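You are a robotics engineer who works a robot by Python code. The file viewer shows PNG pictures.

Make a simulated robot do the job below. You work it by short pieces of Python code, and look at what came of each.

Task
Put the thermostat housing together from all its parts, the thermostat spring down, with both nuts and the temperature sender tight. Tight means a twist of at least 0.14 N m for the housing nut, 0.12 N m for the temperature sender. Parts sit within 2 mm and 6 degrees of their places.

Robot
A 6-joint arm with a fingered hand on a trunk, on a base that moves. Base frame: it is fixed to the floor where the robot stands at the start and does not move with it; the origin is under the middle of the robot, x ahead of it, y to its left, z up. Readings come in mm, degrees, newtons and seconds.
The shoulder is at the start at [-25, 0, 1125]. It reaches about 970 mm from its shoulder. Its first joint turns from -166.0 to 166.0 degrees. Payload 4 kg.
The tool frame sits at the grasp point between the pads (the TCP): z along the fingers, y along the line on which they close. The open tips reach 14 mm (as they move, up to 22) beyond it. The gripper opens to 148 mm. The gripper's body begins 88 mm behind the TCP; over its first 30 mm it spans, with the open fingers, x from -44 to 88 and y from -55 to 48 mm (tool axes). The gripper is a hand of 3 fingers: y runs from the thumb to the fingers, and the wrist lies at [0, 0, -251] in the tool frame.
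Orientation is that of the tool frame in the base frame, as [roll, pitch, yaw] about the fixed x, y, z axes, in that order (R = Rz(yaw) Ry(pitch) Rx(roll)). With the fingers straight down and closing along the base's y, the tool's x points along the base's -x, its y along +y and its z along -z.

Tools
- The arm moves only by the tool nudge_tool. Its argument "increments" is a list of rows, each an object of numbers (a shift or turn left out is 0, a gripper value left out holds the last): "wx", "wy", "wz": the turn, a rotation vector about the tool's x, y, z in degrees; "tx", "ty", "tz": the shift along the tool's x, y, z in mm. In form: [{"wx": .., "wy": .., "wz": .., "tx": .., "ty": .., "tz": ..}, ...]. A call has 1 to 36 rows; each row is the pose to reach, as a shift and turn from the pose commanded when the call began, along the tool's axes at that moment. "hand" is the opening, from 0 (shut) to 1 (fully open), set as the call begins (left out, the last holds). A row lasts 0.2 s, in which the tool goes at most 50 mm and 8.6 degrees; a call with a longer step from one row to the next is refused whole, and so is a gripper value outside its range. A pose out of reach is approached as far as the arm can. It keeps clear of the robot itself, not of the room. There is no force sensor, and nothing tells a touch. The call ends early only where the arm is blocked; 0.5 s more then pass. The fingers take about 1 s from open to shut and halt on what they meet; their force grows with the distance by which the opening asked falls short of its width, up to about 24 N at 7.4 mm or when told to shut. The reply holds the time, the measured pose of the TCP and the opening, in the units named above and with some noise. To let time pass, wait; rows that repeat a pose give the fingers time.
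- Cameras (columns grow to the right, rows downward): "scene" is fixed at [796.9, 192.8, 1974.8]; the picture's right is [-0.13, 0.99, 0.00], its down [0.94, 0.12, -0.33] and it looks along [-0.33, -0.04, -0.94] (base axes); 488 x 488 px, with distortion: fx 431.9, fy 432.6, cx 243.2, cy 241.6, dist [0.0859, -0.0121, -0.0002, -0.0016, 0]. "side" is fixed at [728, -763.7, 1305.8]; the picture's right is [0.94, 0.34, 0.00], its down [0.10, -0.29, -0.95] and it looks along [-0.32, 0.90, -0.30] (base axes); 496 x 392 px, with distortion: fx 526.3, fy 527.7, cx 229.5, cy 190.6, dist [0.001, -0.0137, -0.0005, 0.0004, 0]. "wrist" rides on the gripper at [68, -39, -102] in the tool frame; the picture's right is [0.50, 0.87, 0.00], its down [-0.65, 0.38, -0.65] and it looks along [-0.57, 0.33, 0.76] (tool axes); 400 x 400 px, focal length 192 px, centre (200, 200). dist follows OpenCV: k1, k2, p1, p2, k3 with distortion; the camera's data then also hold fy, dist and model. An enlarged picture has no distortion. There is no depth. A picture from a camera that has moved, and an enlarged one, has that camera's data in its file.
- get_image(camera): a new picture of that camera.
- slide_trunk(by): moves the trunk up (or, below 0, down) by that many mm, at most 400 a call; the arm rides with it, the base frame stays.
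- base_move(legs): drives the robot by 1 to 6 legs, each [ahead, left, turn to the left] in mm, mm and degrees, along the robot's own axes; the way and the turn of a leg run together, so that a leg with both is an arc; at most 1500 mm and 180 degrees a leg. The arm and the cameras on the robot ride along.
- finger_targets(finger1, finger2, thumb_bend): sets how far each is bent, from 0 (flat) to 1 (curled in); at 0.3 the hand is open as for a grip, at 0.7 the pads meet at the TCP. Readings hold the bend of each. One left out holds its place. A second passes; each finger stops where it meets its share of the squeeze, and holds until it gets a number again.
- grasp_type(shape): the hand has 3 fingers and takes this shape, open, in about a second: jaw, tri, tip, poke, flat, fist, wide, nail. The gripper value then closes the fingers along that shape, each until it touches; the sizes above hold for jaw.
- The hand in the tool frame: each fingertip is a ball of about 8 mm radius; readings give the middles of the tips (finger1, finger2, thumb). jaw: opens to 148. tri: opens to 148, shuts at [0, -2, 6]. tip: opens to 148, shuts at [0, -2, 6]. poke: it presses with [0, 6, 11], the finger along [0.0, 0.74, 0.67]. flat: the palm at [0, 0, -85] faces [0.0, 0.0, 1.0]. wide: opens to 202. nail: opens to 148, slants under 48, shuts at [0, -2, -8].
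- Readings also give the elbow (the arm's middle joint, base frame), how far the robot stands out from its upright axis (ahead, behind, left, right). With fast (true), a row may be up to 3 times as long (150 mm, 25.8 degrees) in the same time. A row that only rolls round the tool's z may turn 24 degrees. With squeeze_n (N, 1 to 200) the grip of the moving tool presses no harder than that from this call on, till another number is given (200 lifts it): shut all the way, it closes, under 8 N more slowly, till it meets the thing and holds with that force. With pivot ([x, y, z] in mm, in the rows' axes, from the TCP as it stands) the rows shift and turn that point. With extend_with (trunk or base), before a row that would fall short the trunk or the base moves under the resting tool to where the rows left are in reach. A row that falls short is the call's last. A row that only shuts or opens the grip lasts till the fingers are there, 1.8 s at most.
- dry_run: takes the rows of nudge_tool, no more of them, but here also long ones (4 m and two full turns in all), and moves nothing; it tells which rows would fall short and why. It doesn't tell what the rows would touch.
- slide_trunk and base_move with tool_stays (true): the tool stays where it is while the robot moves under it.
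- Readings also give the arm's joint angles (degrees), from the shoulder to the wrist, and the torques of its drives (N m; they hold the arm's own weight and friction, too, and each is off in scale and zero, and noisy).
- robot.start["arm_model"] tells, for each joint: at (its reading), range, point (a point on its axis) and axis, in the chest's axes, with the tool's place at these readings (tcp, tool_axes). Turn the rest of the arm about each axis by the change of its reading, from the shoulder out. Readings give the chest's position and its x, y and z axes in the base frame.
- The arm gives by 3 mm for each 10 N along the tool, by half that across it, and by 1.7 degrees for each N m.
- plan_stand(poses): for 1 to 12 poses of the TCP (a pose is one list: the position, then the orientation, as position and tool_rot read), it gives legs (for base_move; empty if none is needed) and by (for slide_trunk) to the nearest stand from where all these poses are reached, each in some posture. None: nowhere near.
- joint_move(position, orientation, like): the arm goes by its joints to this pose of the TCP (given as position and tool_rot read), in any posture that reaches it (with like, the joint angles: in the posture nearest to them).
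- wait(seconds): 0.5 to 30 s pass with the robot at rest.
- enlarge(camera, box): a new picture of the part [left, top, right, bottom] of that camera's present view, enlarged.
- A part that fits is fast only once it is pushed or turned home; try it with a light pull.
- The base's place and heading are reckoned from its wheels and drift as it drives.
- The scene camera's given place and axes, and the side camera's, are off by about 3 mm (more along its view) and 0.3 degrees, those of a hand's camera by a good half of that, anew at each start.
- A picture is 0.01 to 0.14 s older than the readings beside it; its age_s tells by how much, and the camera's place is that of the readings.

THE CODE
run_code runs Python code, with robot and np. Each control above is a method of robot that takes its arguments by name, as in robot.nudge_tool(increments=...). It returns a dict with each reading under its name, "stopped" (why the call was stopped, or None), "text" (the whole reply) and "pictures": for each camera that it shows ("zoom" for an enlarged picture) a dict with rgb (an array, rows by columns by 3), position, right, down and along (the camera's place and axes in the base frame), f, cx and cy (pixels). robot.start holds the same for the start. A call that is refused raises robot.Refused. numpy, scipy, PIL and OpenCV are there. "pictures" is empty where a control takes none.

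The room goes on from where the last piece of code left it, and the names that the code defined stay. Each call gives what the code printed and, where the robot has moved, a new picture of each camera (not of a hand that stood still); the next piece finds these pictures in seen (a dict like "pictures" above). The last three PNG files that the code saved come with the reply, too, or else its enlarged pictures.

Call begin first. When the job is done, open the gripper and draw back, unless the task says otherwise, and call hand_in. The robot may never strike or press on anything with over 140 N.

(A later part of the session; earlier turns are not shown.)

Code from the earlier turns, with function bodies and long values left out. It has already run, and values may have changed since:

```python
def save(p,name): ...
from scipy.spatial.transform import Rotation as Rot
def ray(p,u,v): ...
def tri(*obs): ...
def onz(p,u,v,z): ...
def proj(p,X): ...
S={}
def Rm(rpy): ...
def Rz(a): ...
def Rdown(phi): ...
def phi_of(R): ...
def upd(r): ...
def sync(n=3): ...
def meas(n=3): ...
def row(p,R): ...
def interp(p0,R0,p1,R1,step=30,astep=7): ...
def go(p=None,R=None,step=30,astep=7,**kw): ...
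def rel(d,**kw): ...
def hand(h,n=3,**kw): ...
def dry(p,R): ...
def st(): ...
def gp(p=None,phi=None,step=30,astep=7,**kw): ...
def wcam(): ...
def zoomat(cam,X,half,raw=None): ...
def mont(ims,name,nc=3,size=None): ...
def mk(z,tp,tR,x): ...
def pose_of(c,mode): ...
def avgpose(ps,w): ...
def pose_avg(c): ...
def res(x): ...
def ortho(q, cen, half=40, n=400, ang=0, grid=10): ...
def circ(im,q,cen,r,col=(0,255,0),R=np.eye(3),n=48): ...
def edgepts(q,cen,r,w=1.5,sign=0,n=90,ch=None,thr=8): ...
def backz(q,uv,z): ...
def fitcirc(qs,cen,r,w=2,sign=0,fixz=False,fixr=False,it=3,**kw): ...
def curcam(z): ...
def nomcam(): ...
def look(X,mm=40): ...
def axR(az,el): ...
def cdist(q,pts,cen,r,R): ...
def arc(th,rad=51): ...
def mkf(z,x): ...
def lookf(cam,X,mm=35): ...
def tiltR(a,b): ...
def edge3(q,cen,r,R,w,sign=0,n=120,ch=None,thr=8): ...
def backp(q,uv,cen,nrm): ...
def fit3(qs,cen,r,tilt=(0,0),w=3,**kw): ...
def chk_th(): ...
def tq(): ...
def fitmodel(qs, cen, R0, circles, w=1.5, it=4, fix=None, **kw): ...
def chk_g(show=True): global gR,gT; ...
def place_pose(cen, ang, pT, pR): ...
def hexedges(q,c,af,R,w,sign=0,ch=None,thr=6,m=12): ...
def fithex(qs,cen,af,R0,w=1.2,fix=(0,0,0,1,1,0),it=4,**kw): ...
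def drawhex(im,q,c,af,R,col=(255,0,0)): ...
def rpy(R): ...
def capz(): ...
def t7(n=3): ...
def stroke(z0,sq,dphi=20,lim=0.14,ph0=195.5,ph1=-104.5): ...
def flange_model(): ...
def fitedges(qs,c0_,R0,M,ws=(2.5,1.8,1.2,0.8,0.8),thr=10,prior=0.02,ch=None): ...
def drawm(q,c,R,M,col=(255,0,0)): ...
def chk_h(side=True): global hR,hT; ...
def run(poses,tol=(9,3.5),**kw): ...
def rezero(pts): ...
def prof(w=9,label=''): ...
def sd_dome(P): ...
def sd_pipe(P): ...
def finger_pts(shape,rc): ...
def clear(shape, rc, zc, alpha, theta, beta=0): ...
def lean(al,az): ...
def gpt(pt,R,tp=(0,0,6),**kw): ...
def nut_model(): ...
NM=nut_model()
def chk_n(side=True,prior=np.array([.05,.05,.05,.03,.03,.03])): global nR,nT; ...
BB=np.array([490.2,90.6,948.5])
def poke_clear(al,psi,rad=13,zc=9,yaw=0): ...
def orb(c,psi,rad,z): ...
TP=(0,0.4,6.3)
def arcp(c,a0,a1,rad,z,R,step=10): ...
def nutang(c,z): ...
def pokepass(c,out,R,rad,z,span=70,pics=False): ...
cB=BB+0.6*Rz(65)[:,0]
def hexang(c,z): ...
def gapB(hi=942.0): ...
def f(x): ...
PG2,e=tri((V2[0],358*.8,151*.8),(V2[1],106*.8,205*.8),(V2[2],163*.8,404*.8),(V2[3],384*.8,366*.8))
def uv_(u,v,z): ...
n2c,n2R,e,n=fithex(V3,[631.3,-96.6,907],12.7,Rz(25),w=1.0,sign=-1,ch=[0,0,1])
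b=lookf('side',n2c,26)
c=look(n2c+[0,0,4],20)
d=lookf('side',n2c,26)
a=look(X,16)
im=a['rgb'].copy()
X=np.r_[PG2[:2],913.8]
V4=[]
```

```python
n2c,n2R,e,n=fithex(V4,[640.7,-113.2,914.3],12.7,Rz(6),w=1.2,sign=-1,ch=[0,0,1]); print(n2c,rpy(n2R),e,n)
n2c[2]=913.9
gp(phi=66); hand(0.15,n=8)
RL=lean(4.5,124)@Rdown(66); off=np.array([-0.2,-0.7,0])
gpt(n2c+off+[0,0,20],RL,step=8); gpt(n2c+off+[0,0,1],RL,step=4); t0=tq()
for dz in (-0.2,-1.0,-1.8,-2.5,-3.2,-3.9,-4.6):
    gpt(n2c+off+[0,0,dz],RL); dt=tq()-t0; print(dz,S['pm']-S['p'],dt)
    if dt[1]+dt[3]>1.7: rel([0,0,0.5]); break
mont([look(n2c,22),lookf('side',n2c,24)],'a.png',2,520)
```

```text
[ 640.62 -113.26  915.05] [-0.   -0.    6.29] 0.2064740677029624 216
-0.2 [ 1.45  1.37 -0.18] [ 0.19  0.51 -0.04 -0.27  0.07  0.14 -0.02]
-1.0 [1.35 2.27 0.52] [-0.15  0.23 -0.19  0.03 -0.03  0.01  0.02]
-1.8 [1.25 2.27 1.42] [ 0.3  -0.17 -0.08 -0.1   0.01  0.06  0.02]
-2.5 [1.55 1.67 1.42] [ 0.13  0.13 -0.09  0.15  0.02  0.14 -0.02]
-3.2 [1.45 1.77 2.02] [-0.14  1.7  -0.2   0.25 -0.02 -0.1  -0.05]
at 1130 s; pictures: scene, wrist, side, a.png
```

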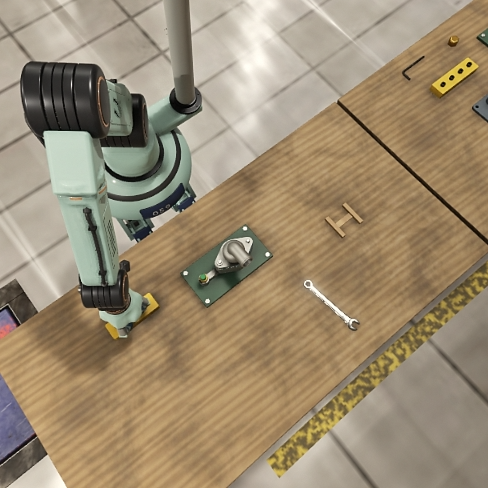

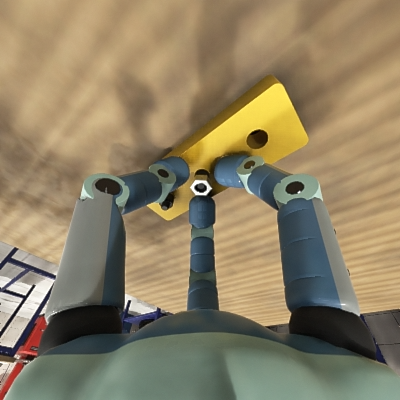

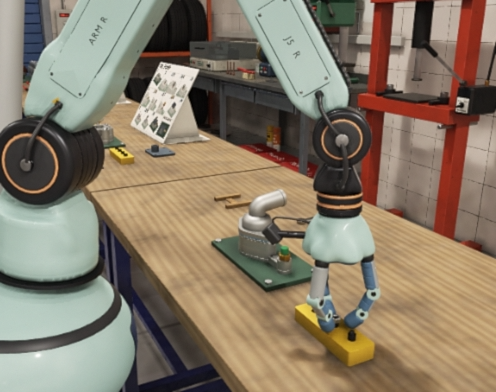

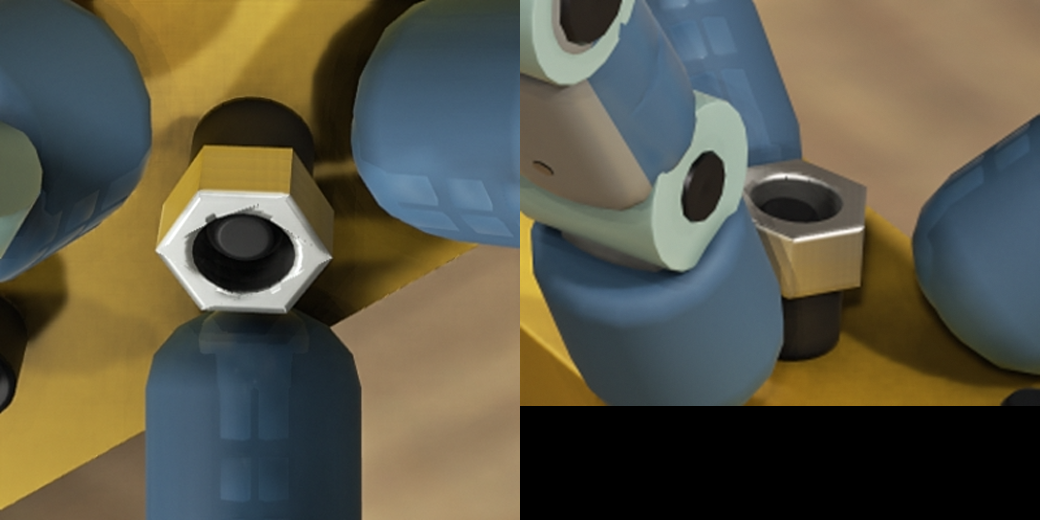

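```python
rel([0,-0.6,0]); hand(0.0,n=5,squeeze_n=5); st()
ims=[look(S['p']+S['R']@[0,0,4],16)]
rel([0,0,3],step=1.5); ims.append(look(S['p']+S['R']@[0,0,4],16))
for i in range(2):
    p0=S['p'].copy(); run([(p0+[0,0,0.8*np.sin(k_*np.pi/3)],S['R']) for k_ in range(1,25)]); ims.append(look(S['p']+S['R']@[0,0,4],16)); st()
mont(ims,'a.png',4,380)
```

```text
pos [ 640.2 -111.7  918.1] err [0.05 2.47 0.92] rerr [ 0.04  0.11 -0.08] phi 65.8 open 10.2 tips [[10.7, 6.8, 4.8], [-10.8, 6.3, 6.2], [-0.5, -13.2, 6.1]] q [35.0, 19.2, 0.0, 124.2, 0.6, 28.5, -56.9]
pos [ 642.4 -113.3  921.1] err [2.25 0.87 0.92] rerr [ 0.04  0.11 -0.08] phi 65.8 open 10.1 tips [[10.7, 6.8, 4.8], [-10.8, 6.3, 6.2], [-0.5, -11.5, 5.9]] q [35.2, 18.8, 0.0, 124.1, 0.7, 29.0, -57.1]
pos [ 642.  -112.4  920.3] err [1.85 1.77 0.12] rerr [ 0.04  0.11 -0.08] phi 65.8 open 11.2 tips [[10.7, 6.8, 4.8], [-10.8, 6.3, 6.2], [0.0, -12.7, 4.9]] q [35.1, 18.8, 0.0, 124.2, 0.6, 28.9, -57.0]
at 1142 s; pictures: scene, wrist, side, a.png
```

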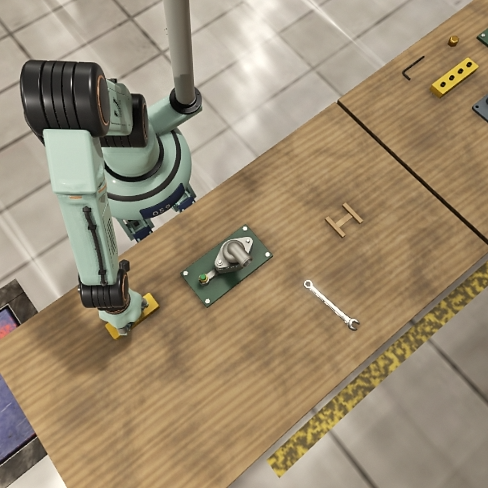

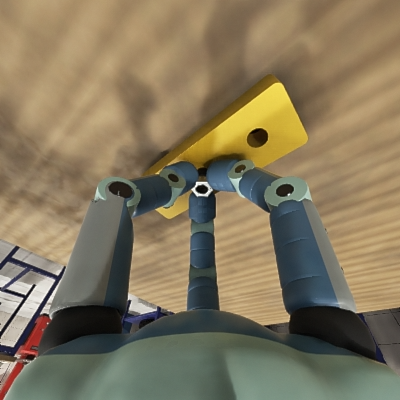

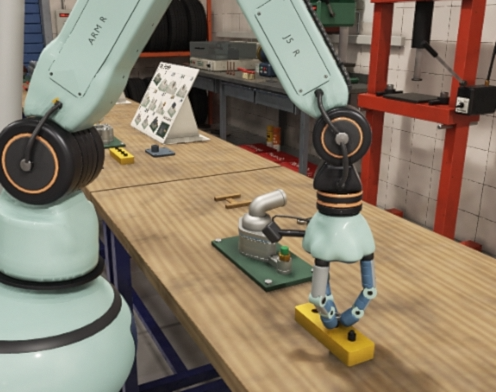

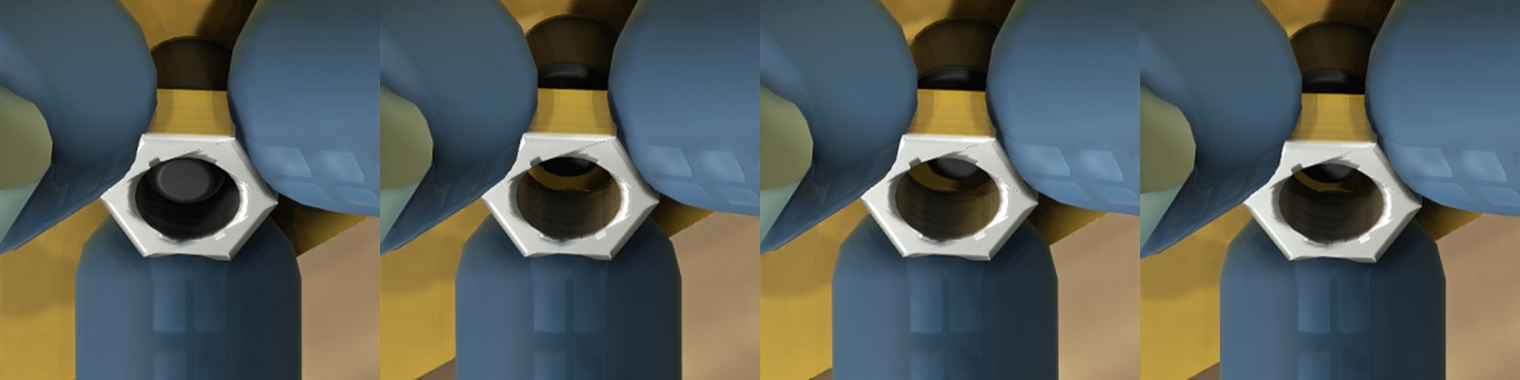

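```python
nT=np.array([0.3,0.3,3.3]); nR=RL.T@Rz(6)
rel([0,0,10],step=5)
RA=lean(4.5,135.6)@Rdown(77.6); AA=np.array([426.04,153.43,948.6])
gpt([540,-40,945],RA,step=30); gpt([420,40,968],RA,step=30); gpt([400,140,972],RA,step=25); gpt(AA+[0,0,22],RA,tp=nT,step=12); gpt(AA+[0,0,13],RA,tp=nT,step=5); st()
i2,c,R,qs_=chk_n(side=False,prior=np.array([.05,.05,1.0,.05,.05,.03]))
circ(i2[0],qs_[0],AA,3,n=16); circ(i2[0],qs_[0],AA-[0,0,10.8],4.7,(0,255,255),n=24)
mont(i2+[look(AA,30)],'a.png',2,640)
```

```text
pos [428.2 154.5 963.7] err [ 2.12  1.25 -1.22] rerr [0.03 0.21 0.02] phi 77.5 open 9.4 tips [[9.9, 5.9, 4.6], [-12.0, 4.8, 5.7], [-0.3, -12.0, 6.3]] q [-17.9, 9.7, 0.0, 127.0, -10.6, 37.8, -7.2]
in hand [-0.89  0.29  3.35] world [428.59 153.94 960.47] [-2.73 -4.07 16.01] 0.1 [49] open 9.4
at 1149 s; pictures: scene, wrist, side, a.png
```

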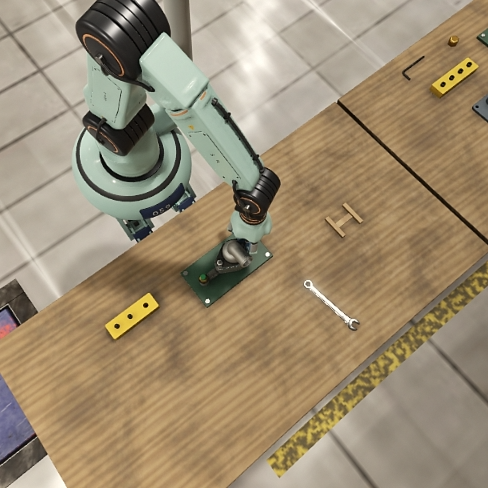

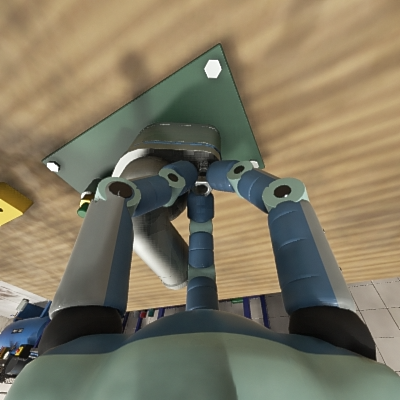

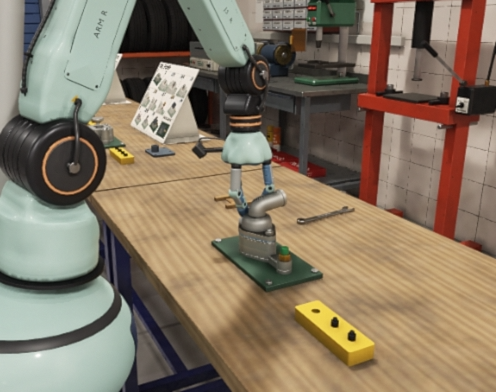

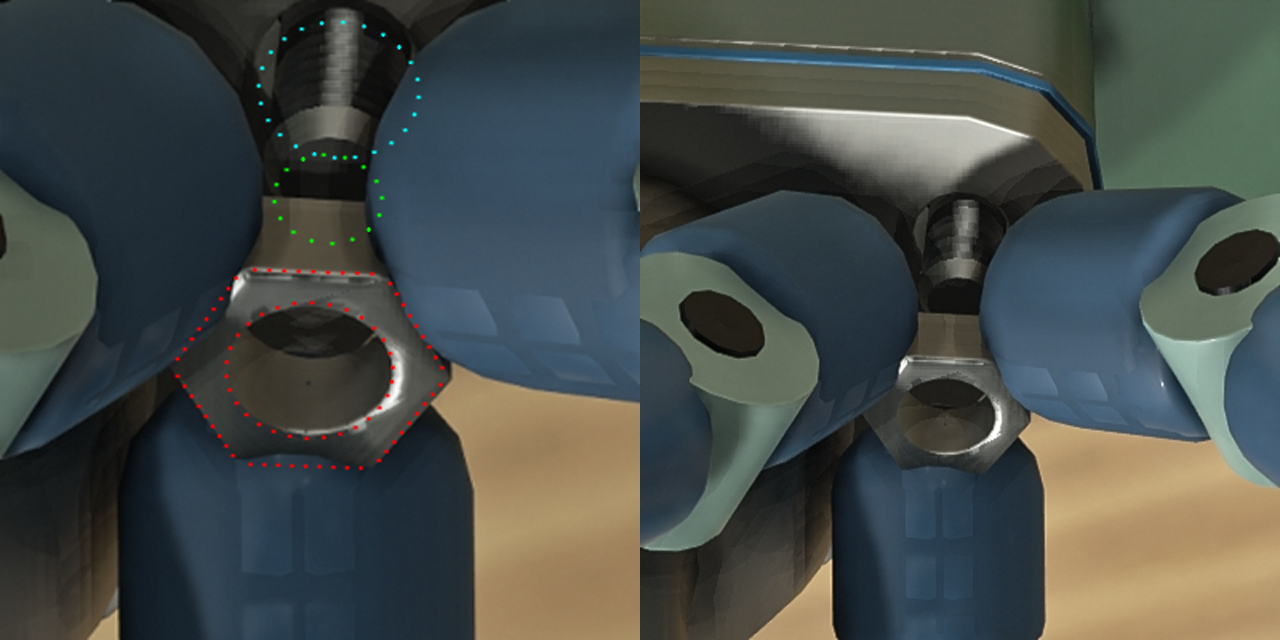

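```python
for q in ims:
    c_,R_,e,n=fitedges([q],q['ap']+q['aR']@np.array([0.3,0.3,3.5]),q['aR']@(RL.T@Rz(6)),NM,ws=(1.5,1.0,0.7,0.5,0.5),prior=np.array([.05,.05,1.0,.05,.05,.03]),ch=[0.5,0.2,0.3])
    print(q['aR'].T@(c_-q['ap']),c_,rpy(R_),n)
rel([-2.7,-0.4,-3.5],step=1.5); st()
i2,c,R,qs_=chk_n(side=False,prior=np.array([.05,.05,1.0,.05,.05,.03]))
circ(i2[0],qs_[0],AA,3,n=16); circ(i2[0],qs_[0],AA-[0,0,10.8],4.7,(0,255,255),n=24); circ(i2[0],qs_[0],c-6.5*R[:,2],4.4,(255,0,255),R=R,n=24)
sd=lookf('side',AA+[0,0,5],24); im=sd['rgb'].copy(); circ(im,sd,AA,3,n=12); circ(im,sd,c,6.5,(255,0,0),n=24)
mont(i2+[im],'a.png',2,640)
```

```text
[-0.69 -0.01  3.57] [ 641.05 -113.34  913.91] [-1.97 -2.2   3.09] [77]
[-0.59  0.02  3.56] [ 641.34 -112.93  917.  ] [-2.3  -2.58  3.18] [76]
[-0.71 -0.01  3.56] [ 642.1  -114.14  916.41] [-2.03 -2.14  2.73] [77]
[-1.02  0.43  3.57] [ 642.63 -113.52  916.76] [-0.36  0.02  5.86] [77]
pos [426.1 155.  962.5] err [2.72 2.15 1.08] rerr [0.03 0.21 0.02] phi 77.5 open 8.8 tips [[10.2, 6.5, 6.2], [-10.4, 6.2, 5.5], [-0.3, -12.0, 6.3]] q [-18.3, 10.0, 0.0, 127.3, -10.8, 37.3, -6.5]
in hand [-0.82  0.31  3.32] world [426.09 154.01 958.57] [-2.16 -4.02 16.27] 0.08 [51] open 8.8
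at 1150 s; pictures: scene, wrist, side, a.png
```

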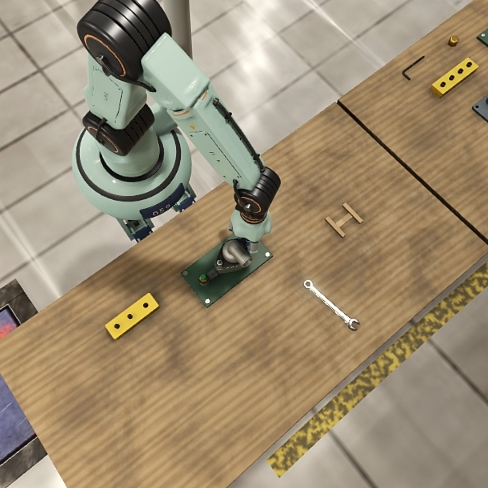

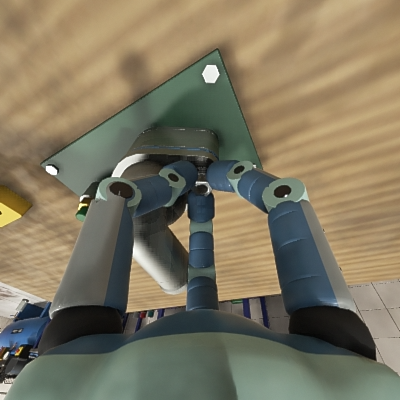

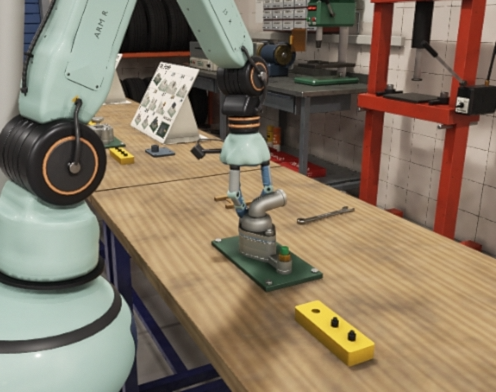

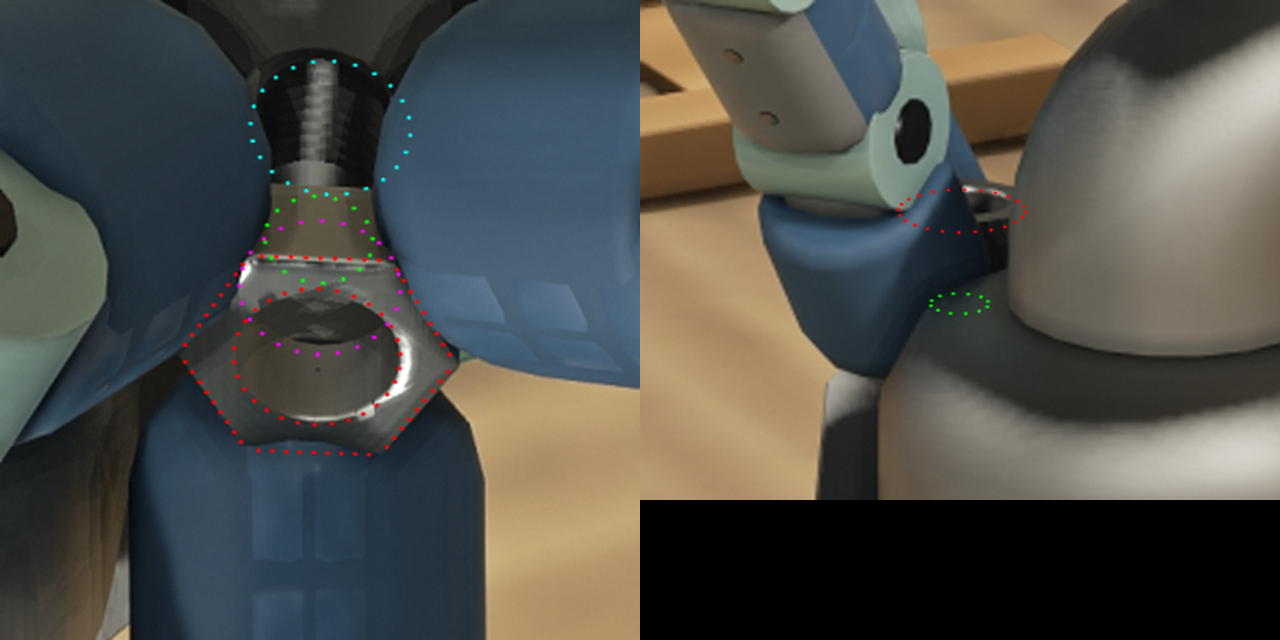

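```python
import inspect
ims,c,R,qs=chk_n(side=False)
q=qs[0]
im=ims[0].copy()
im=circ(dict(q,rgb=im),AA,4.0) if False else im
mont([ims[0],q['rgb']],'a.png',2,600)
print(AA, q['position'])
```

```text
in hand [ 0.77 -0.7   1.01] world [424.21 153.49 960.82] [-0.57 -1.08 16.26] 0.07 [50] open 8.8
[426.04 153.43 948.6 ] [ 343.43  134.53 1060.58]
at 1150 s; pictures: a.png
```

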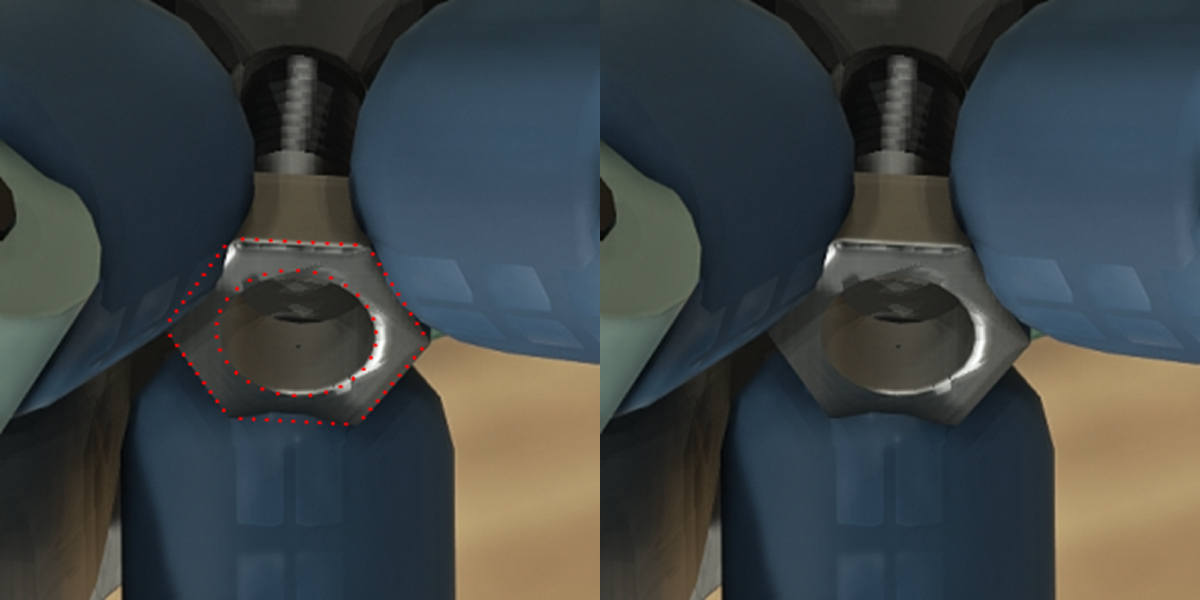

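```python
print(S['r']['fingertips'])
pm,Rm=meas(4); print(pm,rpy(Rm), pm-S['p'])
tips=np.array(S['r']['fingertips']); print(tips)
q=look(AA+[0,0,2],20)
im=q['rgb'].copy()
circ(im,q,AA,4.0,(0,255,0)); circ(im,q,np.r_[AA[:2],937.8],4.0,(255,255,0)); circ(im,q,np.r_[AA[:2],937.8],4.75,(255,0,255))
mont([im,q['rgb']],'a.png',2,700)
print(q['ap'],q['rgb'].shape)
```

```text
[[10.2, 6.5, 6.2], [-10.4, 6.2, 5.5], [-0.3, -12.0, 6.3]]
[426.2  154.95 962.5 ] [-177.6    3.6  167.7] [2.82 2.1  1.08]
[[ 10.5   5.9   5.8]
 [-10.4   6.2   5.5]
 [ -0.3 -12.    6.3]]
[425.09 154.03 961.87] (400, 400, 3)
at 1152 s; pictures: scene, wrist, side, a.png
```

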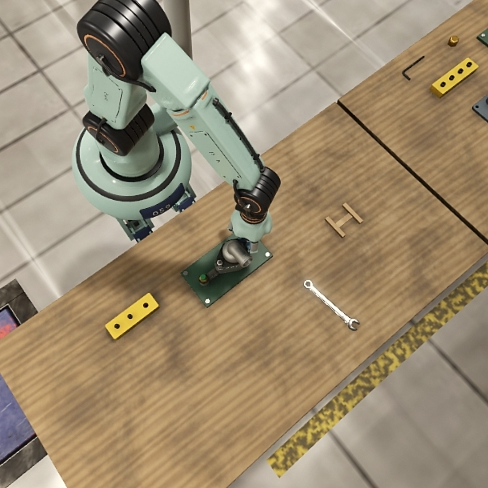

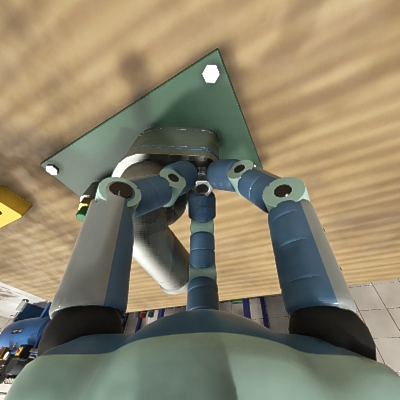

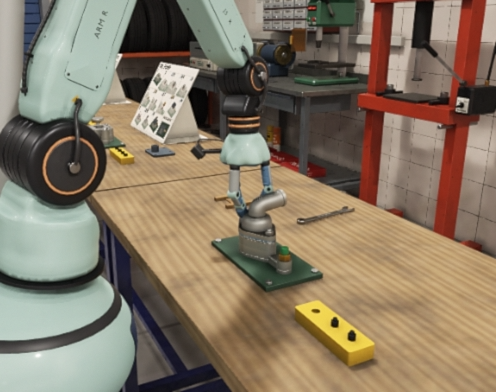

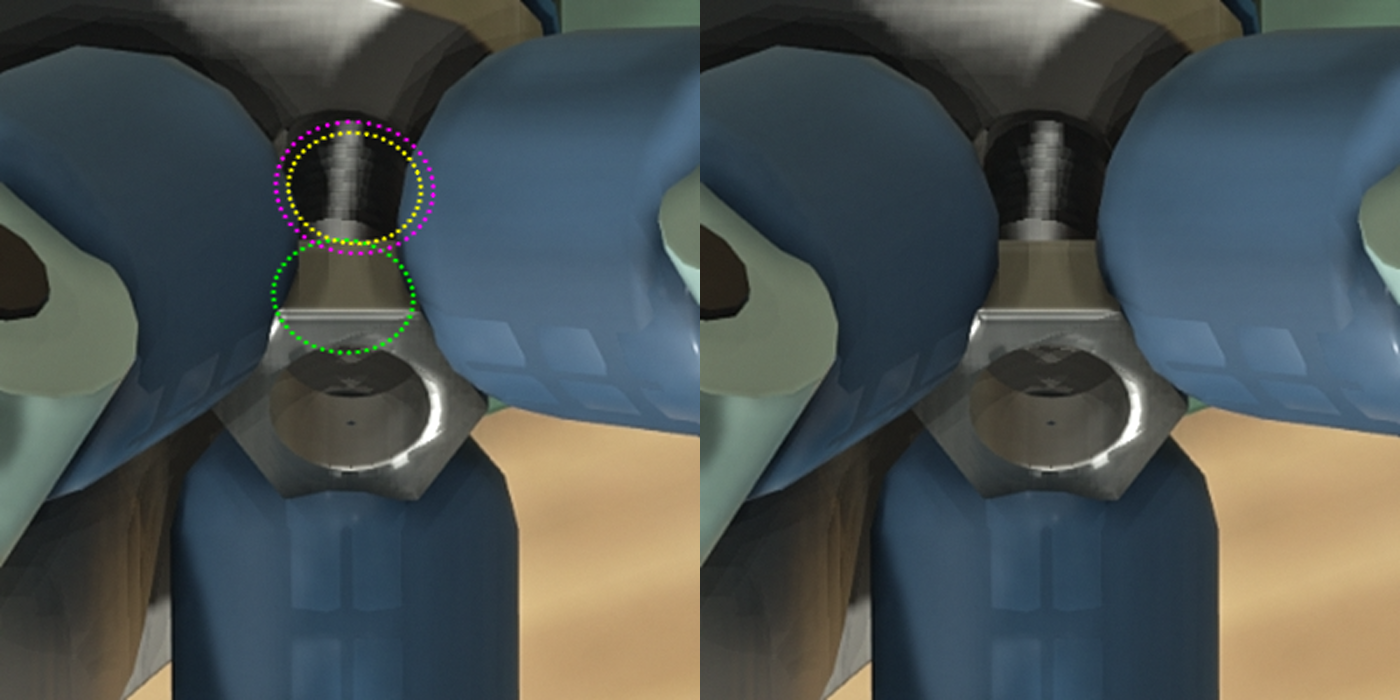

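```python
rel([-0.6,-0.9,-1.5],step=1)
t0=np.mean([ (upd(robot.wait(seconds=0.5)),tq())[1] for _ in range(2)],0)
ims=[]
def shotA():
    q=look(AA+[0,0,1],18); im=q['rgb'].copy()
    circ(im,q,np.r_[AA[:2],937.8],4.0,(255,255,0)); return im
ims.append(shotA())
for k in range(5):
    rel([0.05,-0.05,-0.8],step=1); dt=tq()-t0
    print(k,S['p'][2],S['pm'],np.round(dt,2),S['r']['opening'])
    if k%2==0: ims.append(shotA())
    if dt[1]+dt[3]>1.7: print('contact'); break
ims.append(shotA())
mont(ims,'a.png',3,500)
```

```text
Traceback (most recent call last):
  File "code9", line 40, in rel
    def rel(d,**kw): return go(S['p']+np.array(d,float),**kw)
                            ~~^^^^^^^^^^^^^^^^^^^^^^^^^^^^^^^
  File "code9", line 39, in go
    return run(interp(S['p'],S['R'],p,R,step,astep),**kw)
  File "code76", line 8, in run
    r=upd(robot.nudge_tool(increments=[row(*q) for q in ch],**kw)); kw.pop('hand',None)
  File "code9", line 10, in upd
    S['r']=r; S['pm']=np.array(r['position'],float); S['Rm']=Rm(r['tool_rot']); return r
                                                             ~~^^^^^^^^^^^^^^^
TypeError: 'numpy.ndarray' object is not callable
at 1153 s; pictures: scene, wrist, side
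```

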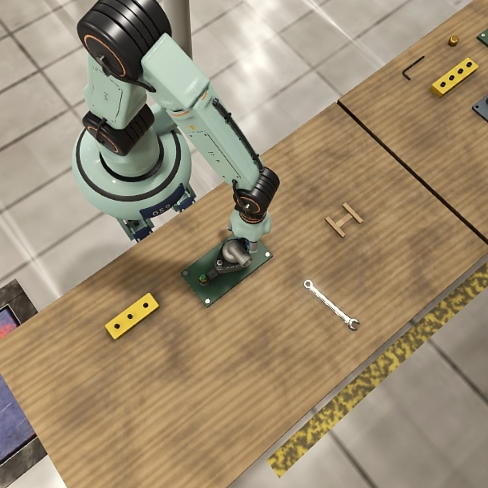

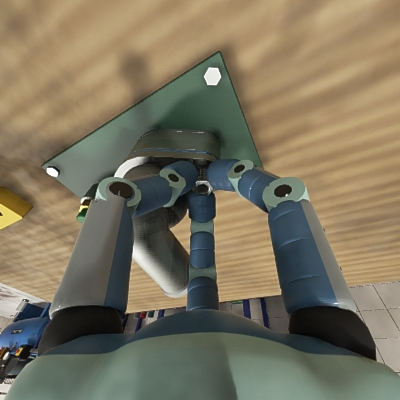

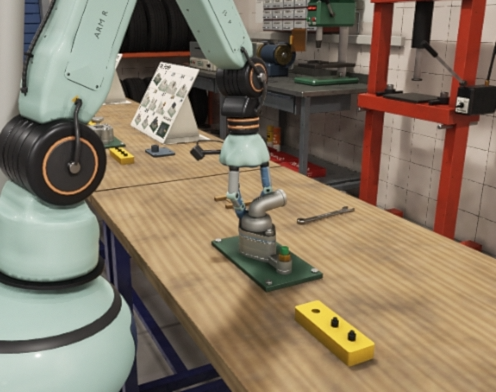

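```python
def Rm(rpy_): return Rot.from_euler('xyz',rpy_,degrees=True).as_matrix()
S['p']=S['p']+np.array([-0.6,-0.9,-1.5])
t0=np.mean([ (upd(robot.wait(seconds=0.5)),tq())[1] for _ in range(2)],0)
st()
ims=[]
def shotA():
    q=look(AA+[0,0,1],18); im=q['rgb'].copy()
    circ(im,q,np.r_[AA[:2],937.8],4.0,(255,255,0)); return im
ims.append(shotA())
for k in range(5):
    rel([0.05,-0.05,-0.8],step=1); dt=tq()-t0
    print(k,S['p'][2],S['pm'],np.round(dt,2),S['r']['opening'])
    if k%2==0: ims.append(shotA())
    if dt[1]+dt[3]>1.7: print('contact'); break
ims.append(shotA())
mont(ims,'a.png',3,500)
```

```text
pos [425.3 154.5 960.9] err [2.52 2.55 0.98] rerr [0.03 0.21 0.02] phi 77.5 open 9.7 tips [[10.5, 5.9, 5.8], [-10.4, 6.2, 5.5], [-0.3, -12.0, 6.3]] q [-18.3, 10.0, 0.0, 127.7, -10.9, 36.8, -6.4]
0 959.122261423231 [424.2 154.2 959.7] [-0.15 -0.43 -0.05  0.07 -0.05 -0.02  0.02] 9.7
1 958.322261423231 [424.4 153.4 957.9] [ 0.36  0.02 -0.08 -0.09  0.04 -0.04 -0.06] 9.7
2 957.522261423231 [424.5 154.2 958.5] [ 0.02  0.27 -0.14 -0.11  0.02 -0.02  0.02] 9.4
3 956.7222614232311 [424.3 155.1 957.7] [ 0.25  0.66 -0.12  0.88  0.06  0.08 -0.05] 9.1
4 955.9222614232311 [424.6 153.9 956.9] [ 0.1   0.42 -0.04  0.25  0.08 -0.08 -0.01] 8.6
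at 1157 s; pictures: scene, wrist, side, a.png
```

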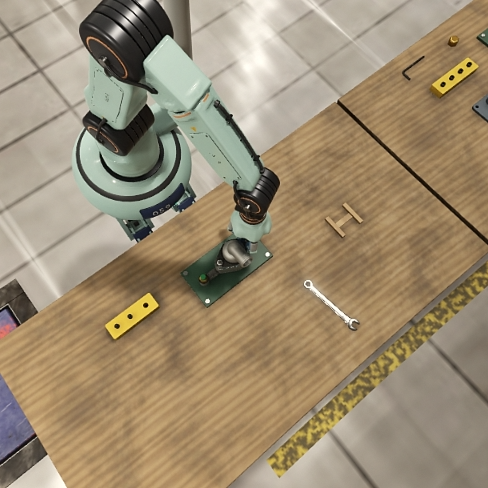

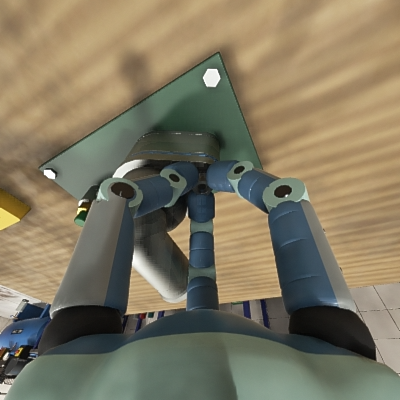

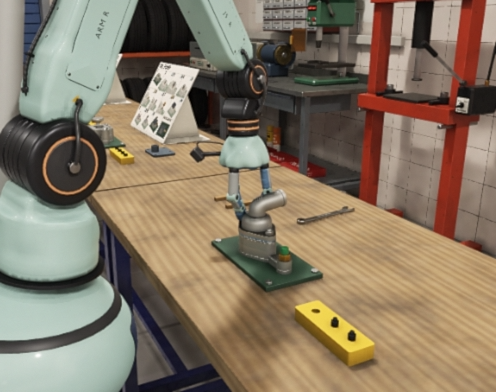

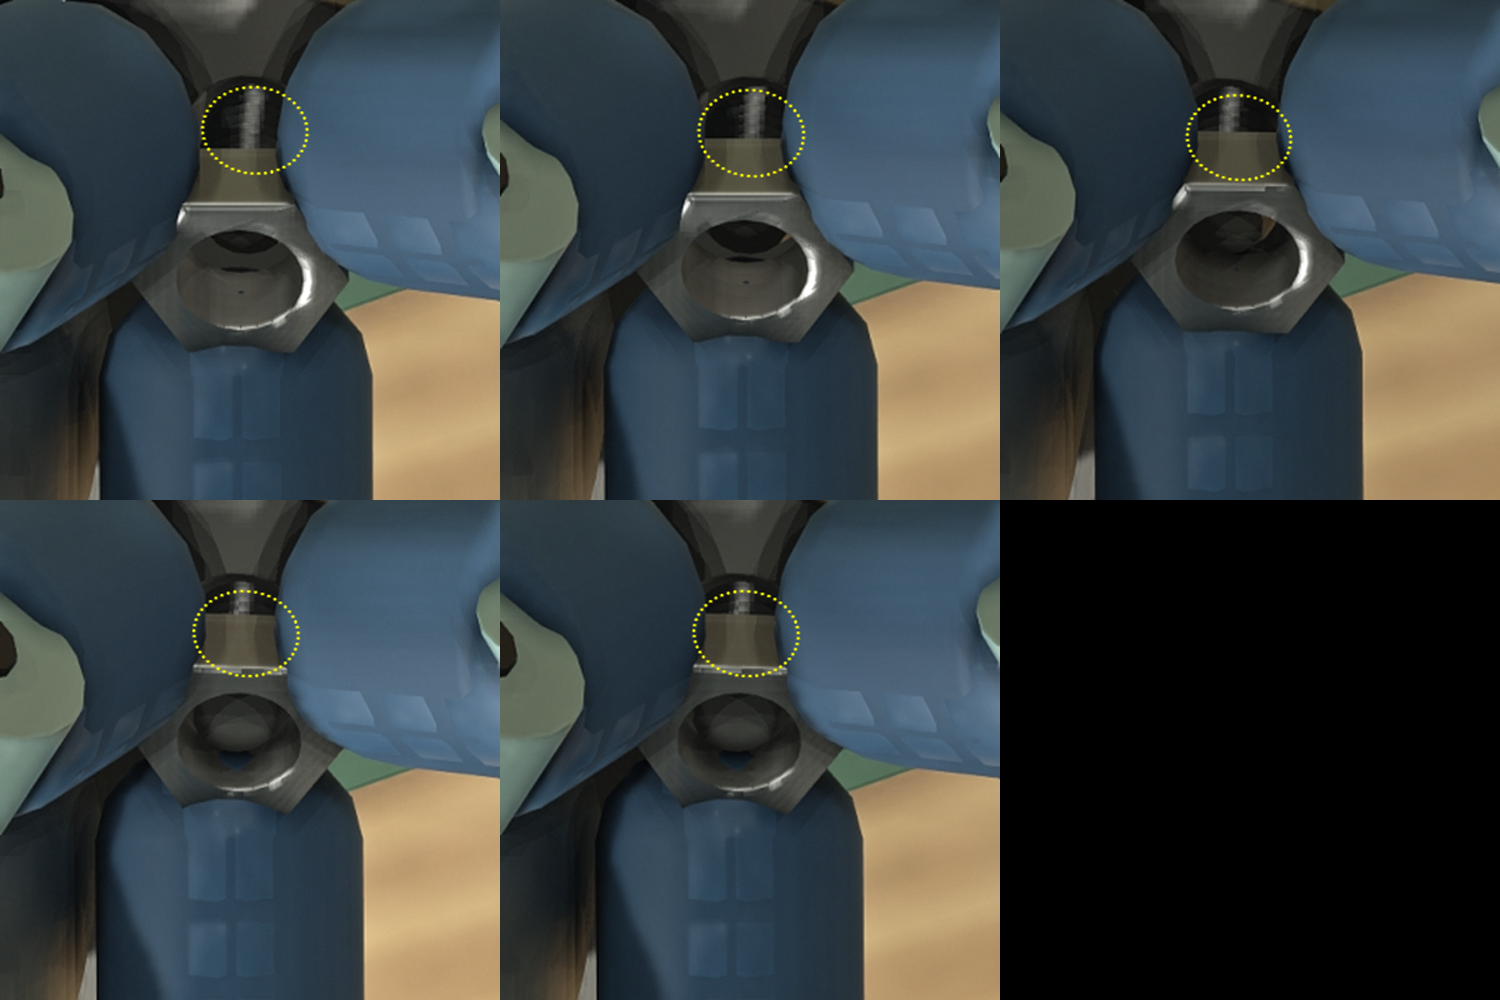

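```python
ims=[]
for k in range(3):
    rel([0.05,-0.05,-0.7],step=1); dt=tq()-t0
    print(k,S['p'][2],S['pm'],np.round(dt,2),S['r']['opening'])
    ims.append(shotA())
    if dt[1]+dt[3]>1.7: print('contact'); break
mont(ims,'a.png',3,500)
```

```text
0 955.2222614232311 [424.6 153.9 956.9] [-0.12 -0.58 -0.12  0.26  0.06  0.05 -0.02] 7.8
1 954.522261423231 [424.9 153.6 955.4] [-0.1   0.05 -0.02  0.19  0.06  0.08  0.  ] 6.8
2 953.822261423231 [424.9 153.7 955.9] [ 0.16  3.    0.01  1.77  0.06 -0.2   0.03] 5.9
contact
at 1159 s; pictures: scene, wrist, side, a.png
```

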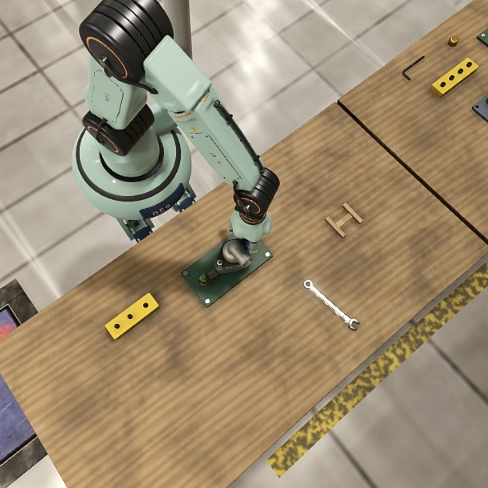

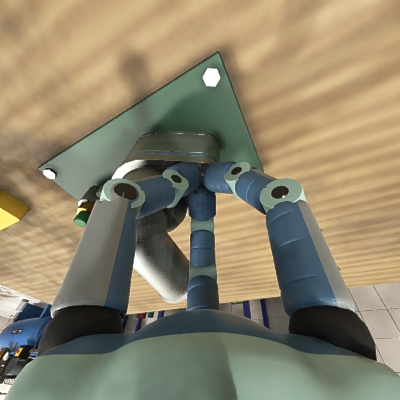

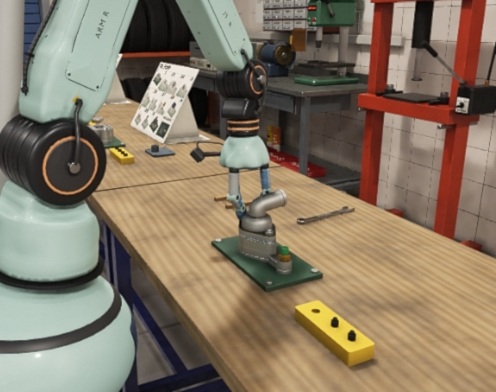

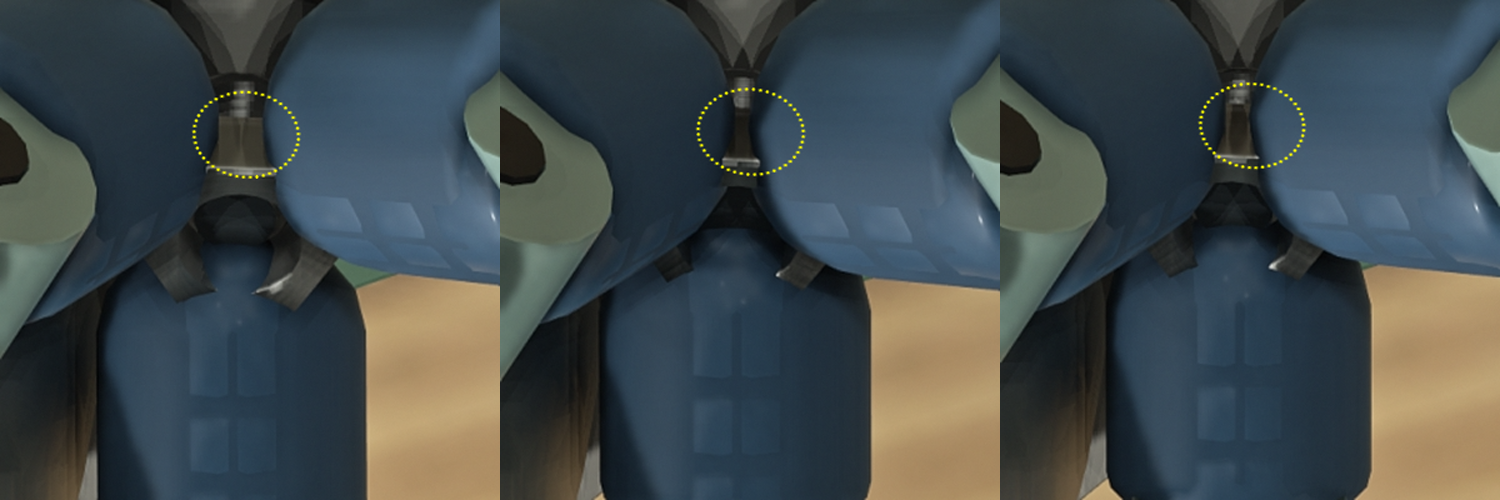

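```python
rel([0,0,0.8],step=1)
hand(0.13,n=6); print(tq()-t0,S['r']['opening'])
ims=[shotA()]
rel([-0.5,0.5,6],step=2); ims.append(shotA())
rel([-1,1,10],step=3); ims.append(shotA())
rel([-6,6,20],step=6); ims.append(shotA())
mont(ims,'a.png',2,600)
```

```text
[-0.    0.    0.06  0.17  0.01  0.04  0.02] 20.6
at 1165 s; pictures: scene, wrist, side, a.png
```

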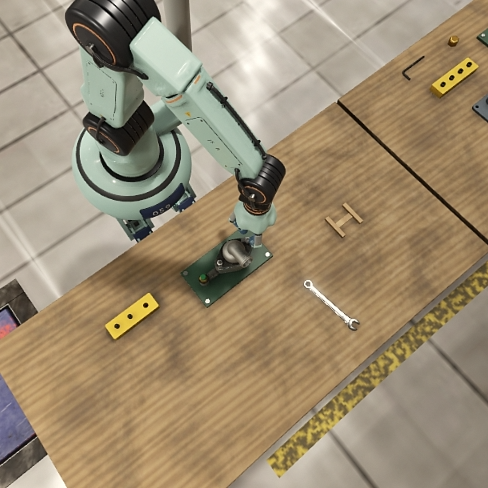

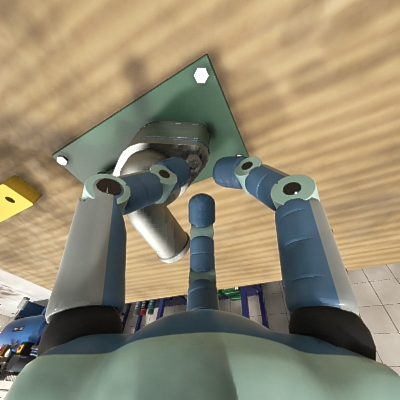

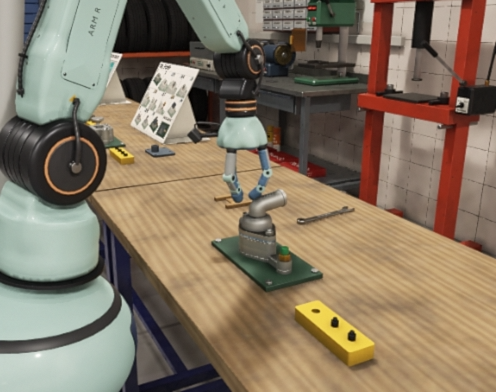

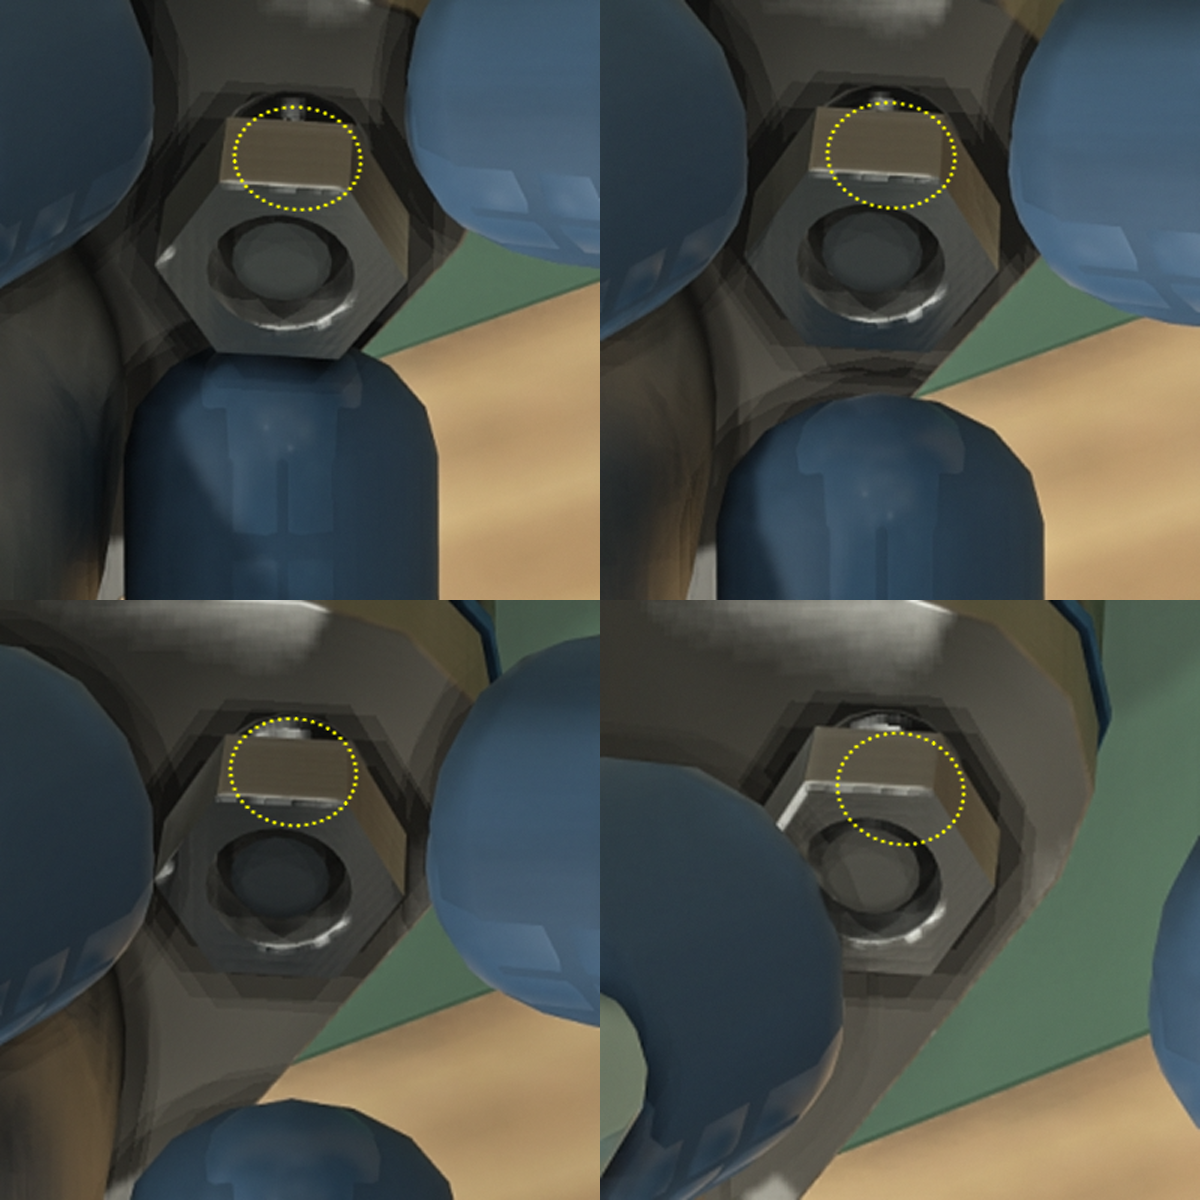

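```python
outA=135.6
S['phi']=77.6
gp([400,180,1035],77.6,step=20)
gp([400,180,1035],-44.4)
upd(robot.grasp_type(shape='poke'))
RPA=lean(18,outA)@Rdown(-44.4)
print(TP,cB,BB)
gpt(orb(AA,outA,22,990),RPA,tp=TP,step=15)
gpt(orb(AA,outA,22,960),RPA,tp=TP,step=10)
gpt(orb(AA,outA,22,950),RPA,tp=TP,step=3)
pm_,Rm_=meas(4); print(pm_-S['p'],S['r']['fingertips'],S['r']['joint angles'])
a,cf,q=hexang(AA,949.5); print(a,cf)
im=q['rgb'].copy(); circ(im,q,AA+[0,0,0.9],4.2)
mont([im,ortho(q,AA+[0,0,0.9],12,400,0,5)],'a.png',2,600)
```

```text
(0, 0.4, 6.3) [490.45  91.14 948.5 ] [490.2  90.6 948.5]
[2.04 3.15 0.73] [[15.9, 8.9, -32.5], [-15.7, 9.8, -31.5], [0.2, 0.1, 5.7]] [-29.3, 16.0, 0.0, 122.0, -26.7, 47.4, 138.3]
16.12574005126953 0.7329479455947876
at 1177 s; pictures: scene, wrist, side, a.png
```

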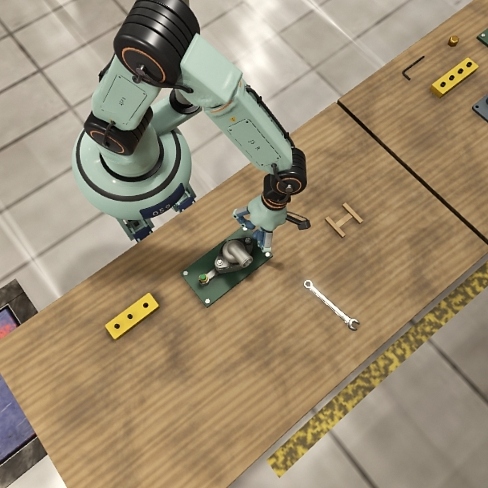

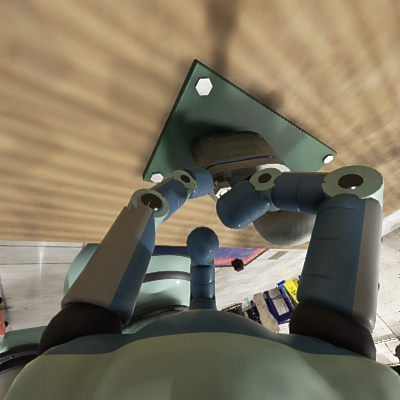

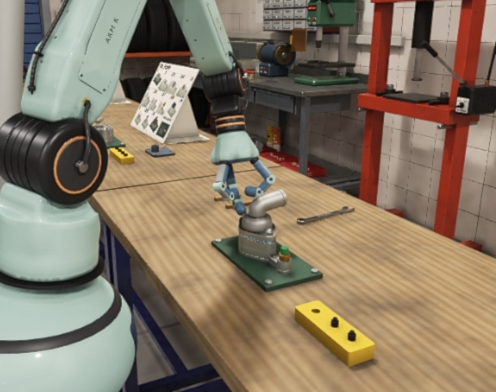

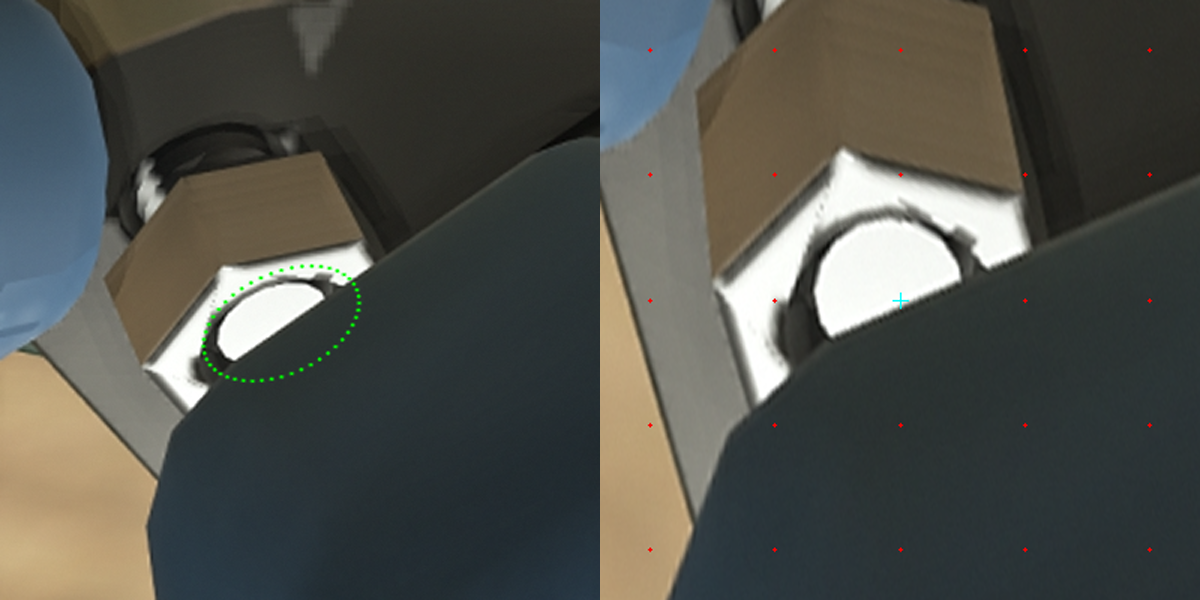

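```python
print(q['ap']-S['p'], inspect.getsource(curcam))
off=q['ap']-S['p']
cA=AA+np.array([-0.3,-0.7,0])-np.r_[off[:2],0]
print(cA,off)
z=948.6
gpt(orb(cA,outA,19,z),RPA,tp=TP,step=3)
run(arcp(cA,outA,outA+80,19,z,RPA,10))
a0,cf,q0=hexang(AA,949.5); print(a0,cf)
ims=pokepass(cA,outA,RPA,9.0,z,span=80,pics=True)
a1,cf,q1=hexang(AA,949.2); print(a1,cf)
mont([q0]+ims+[q1],'a.png',3,500)
```

```text
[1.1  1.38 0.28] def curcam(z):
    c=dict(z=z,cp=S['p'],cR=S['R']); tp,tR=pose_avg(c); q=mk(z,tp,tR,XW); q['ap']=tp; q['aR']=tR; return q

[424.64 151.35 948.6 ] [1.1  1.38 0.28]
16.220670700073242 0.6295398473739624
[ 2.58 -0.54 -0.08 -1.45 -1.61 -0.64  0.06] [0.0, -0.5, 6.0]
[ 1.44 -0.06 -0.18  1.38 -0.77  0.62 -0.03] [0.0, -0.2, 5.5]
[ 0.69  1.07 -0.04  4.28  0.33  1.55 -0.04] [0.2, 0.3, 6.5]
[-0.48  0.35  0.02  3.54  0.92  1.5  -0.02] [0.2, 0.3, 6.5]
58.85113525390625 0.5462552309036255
at 1191 s; pictures: scene, wrist, side, a.png
```

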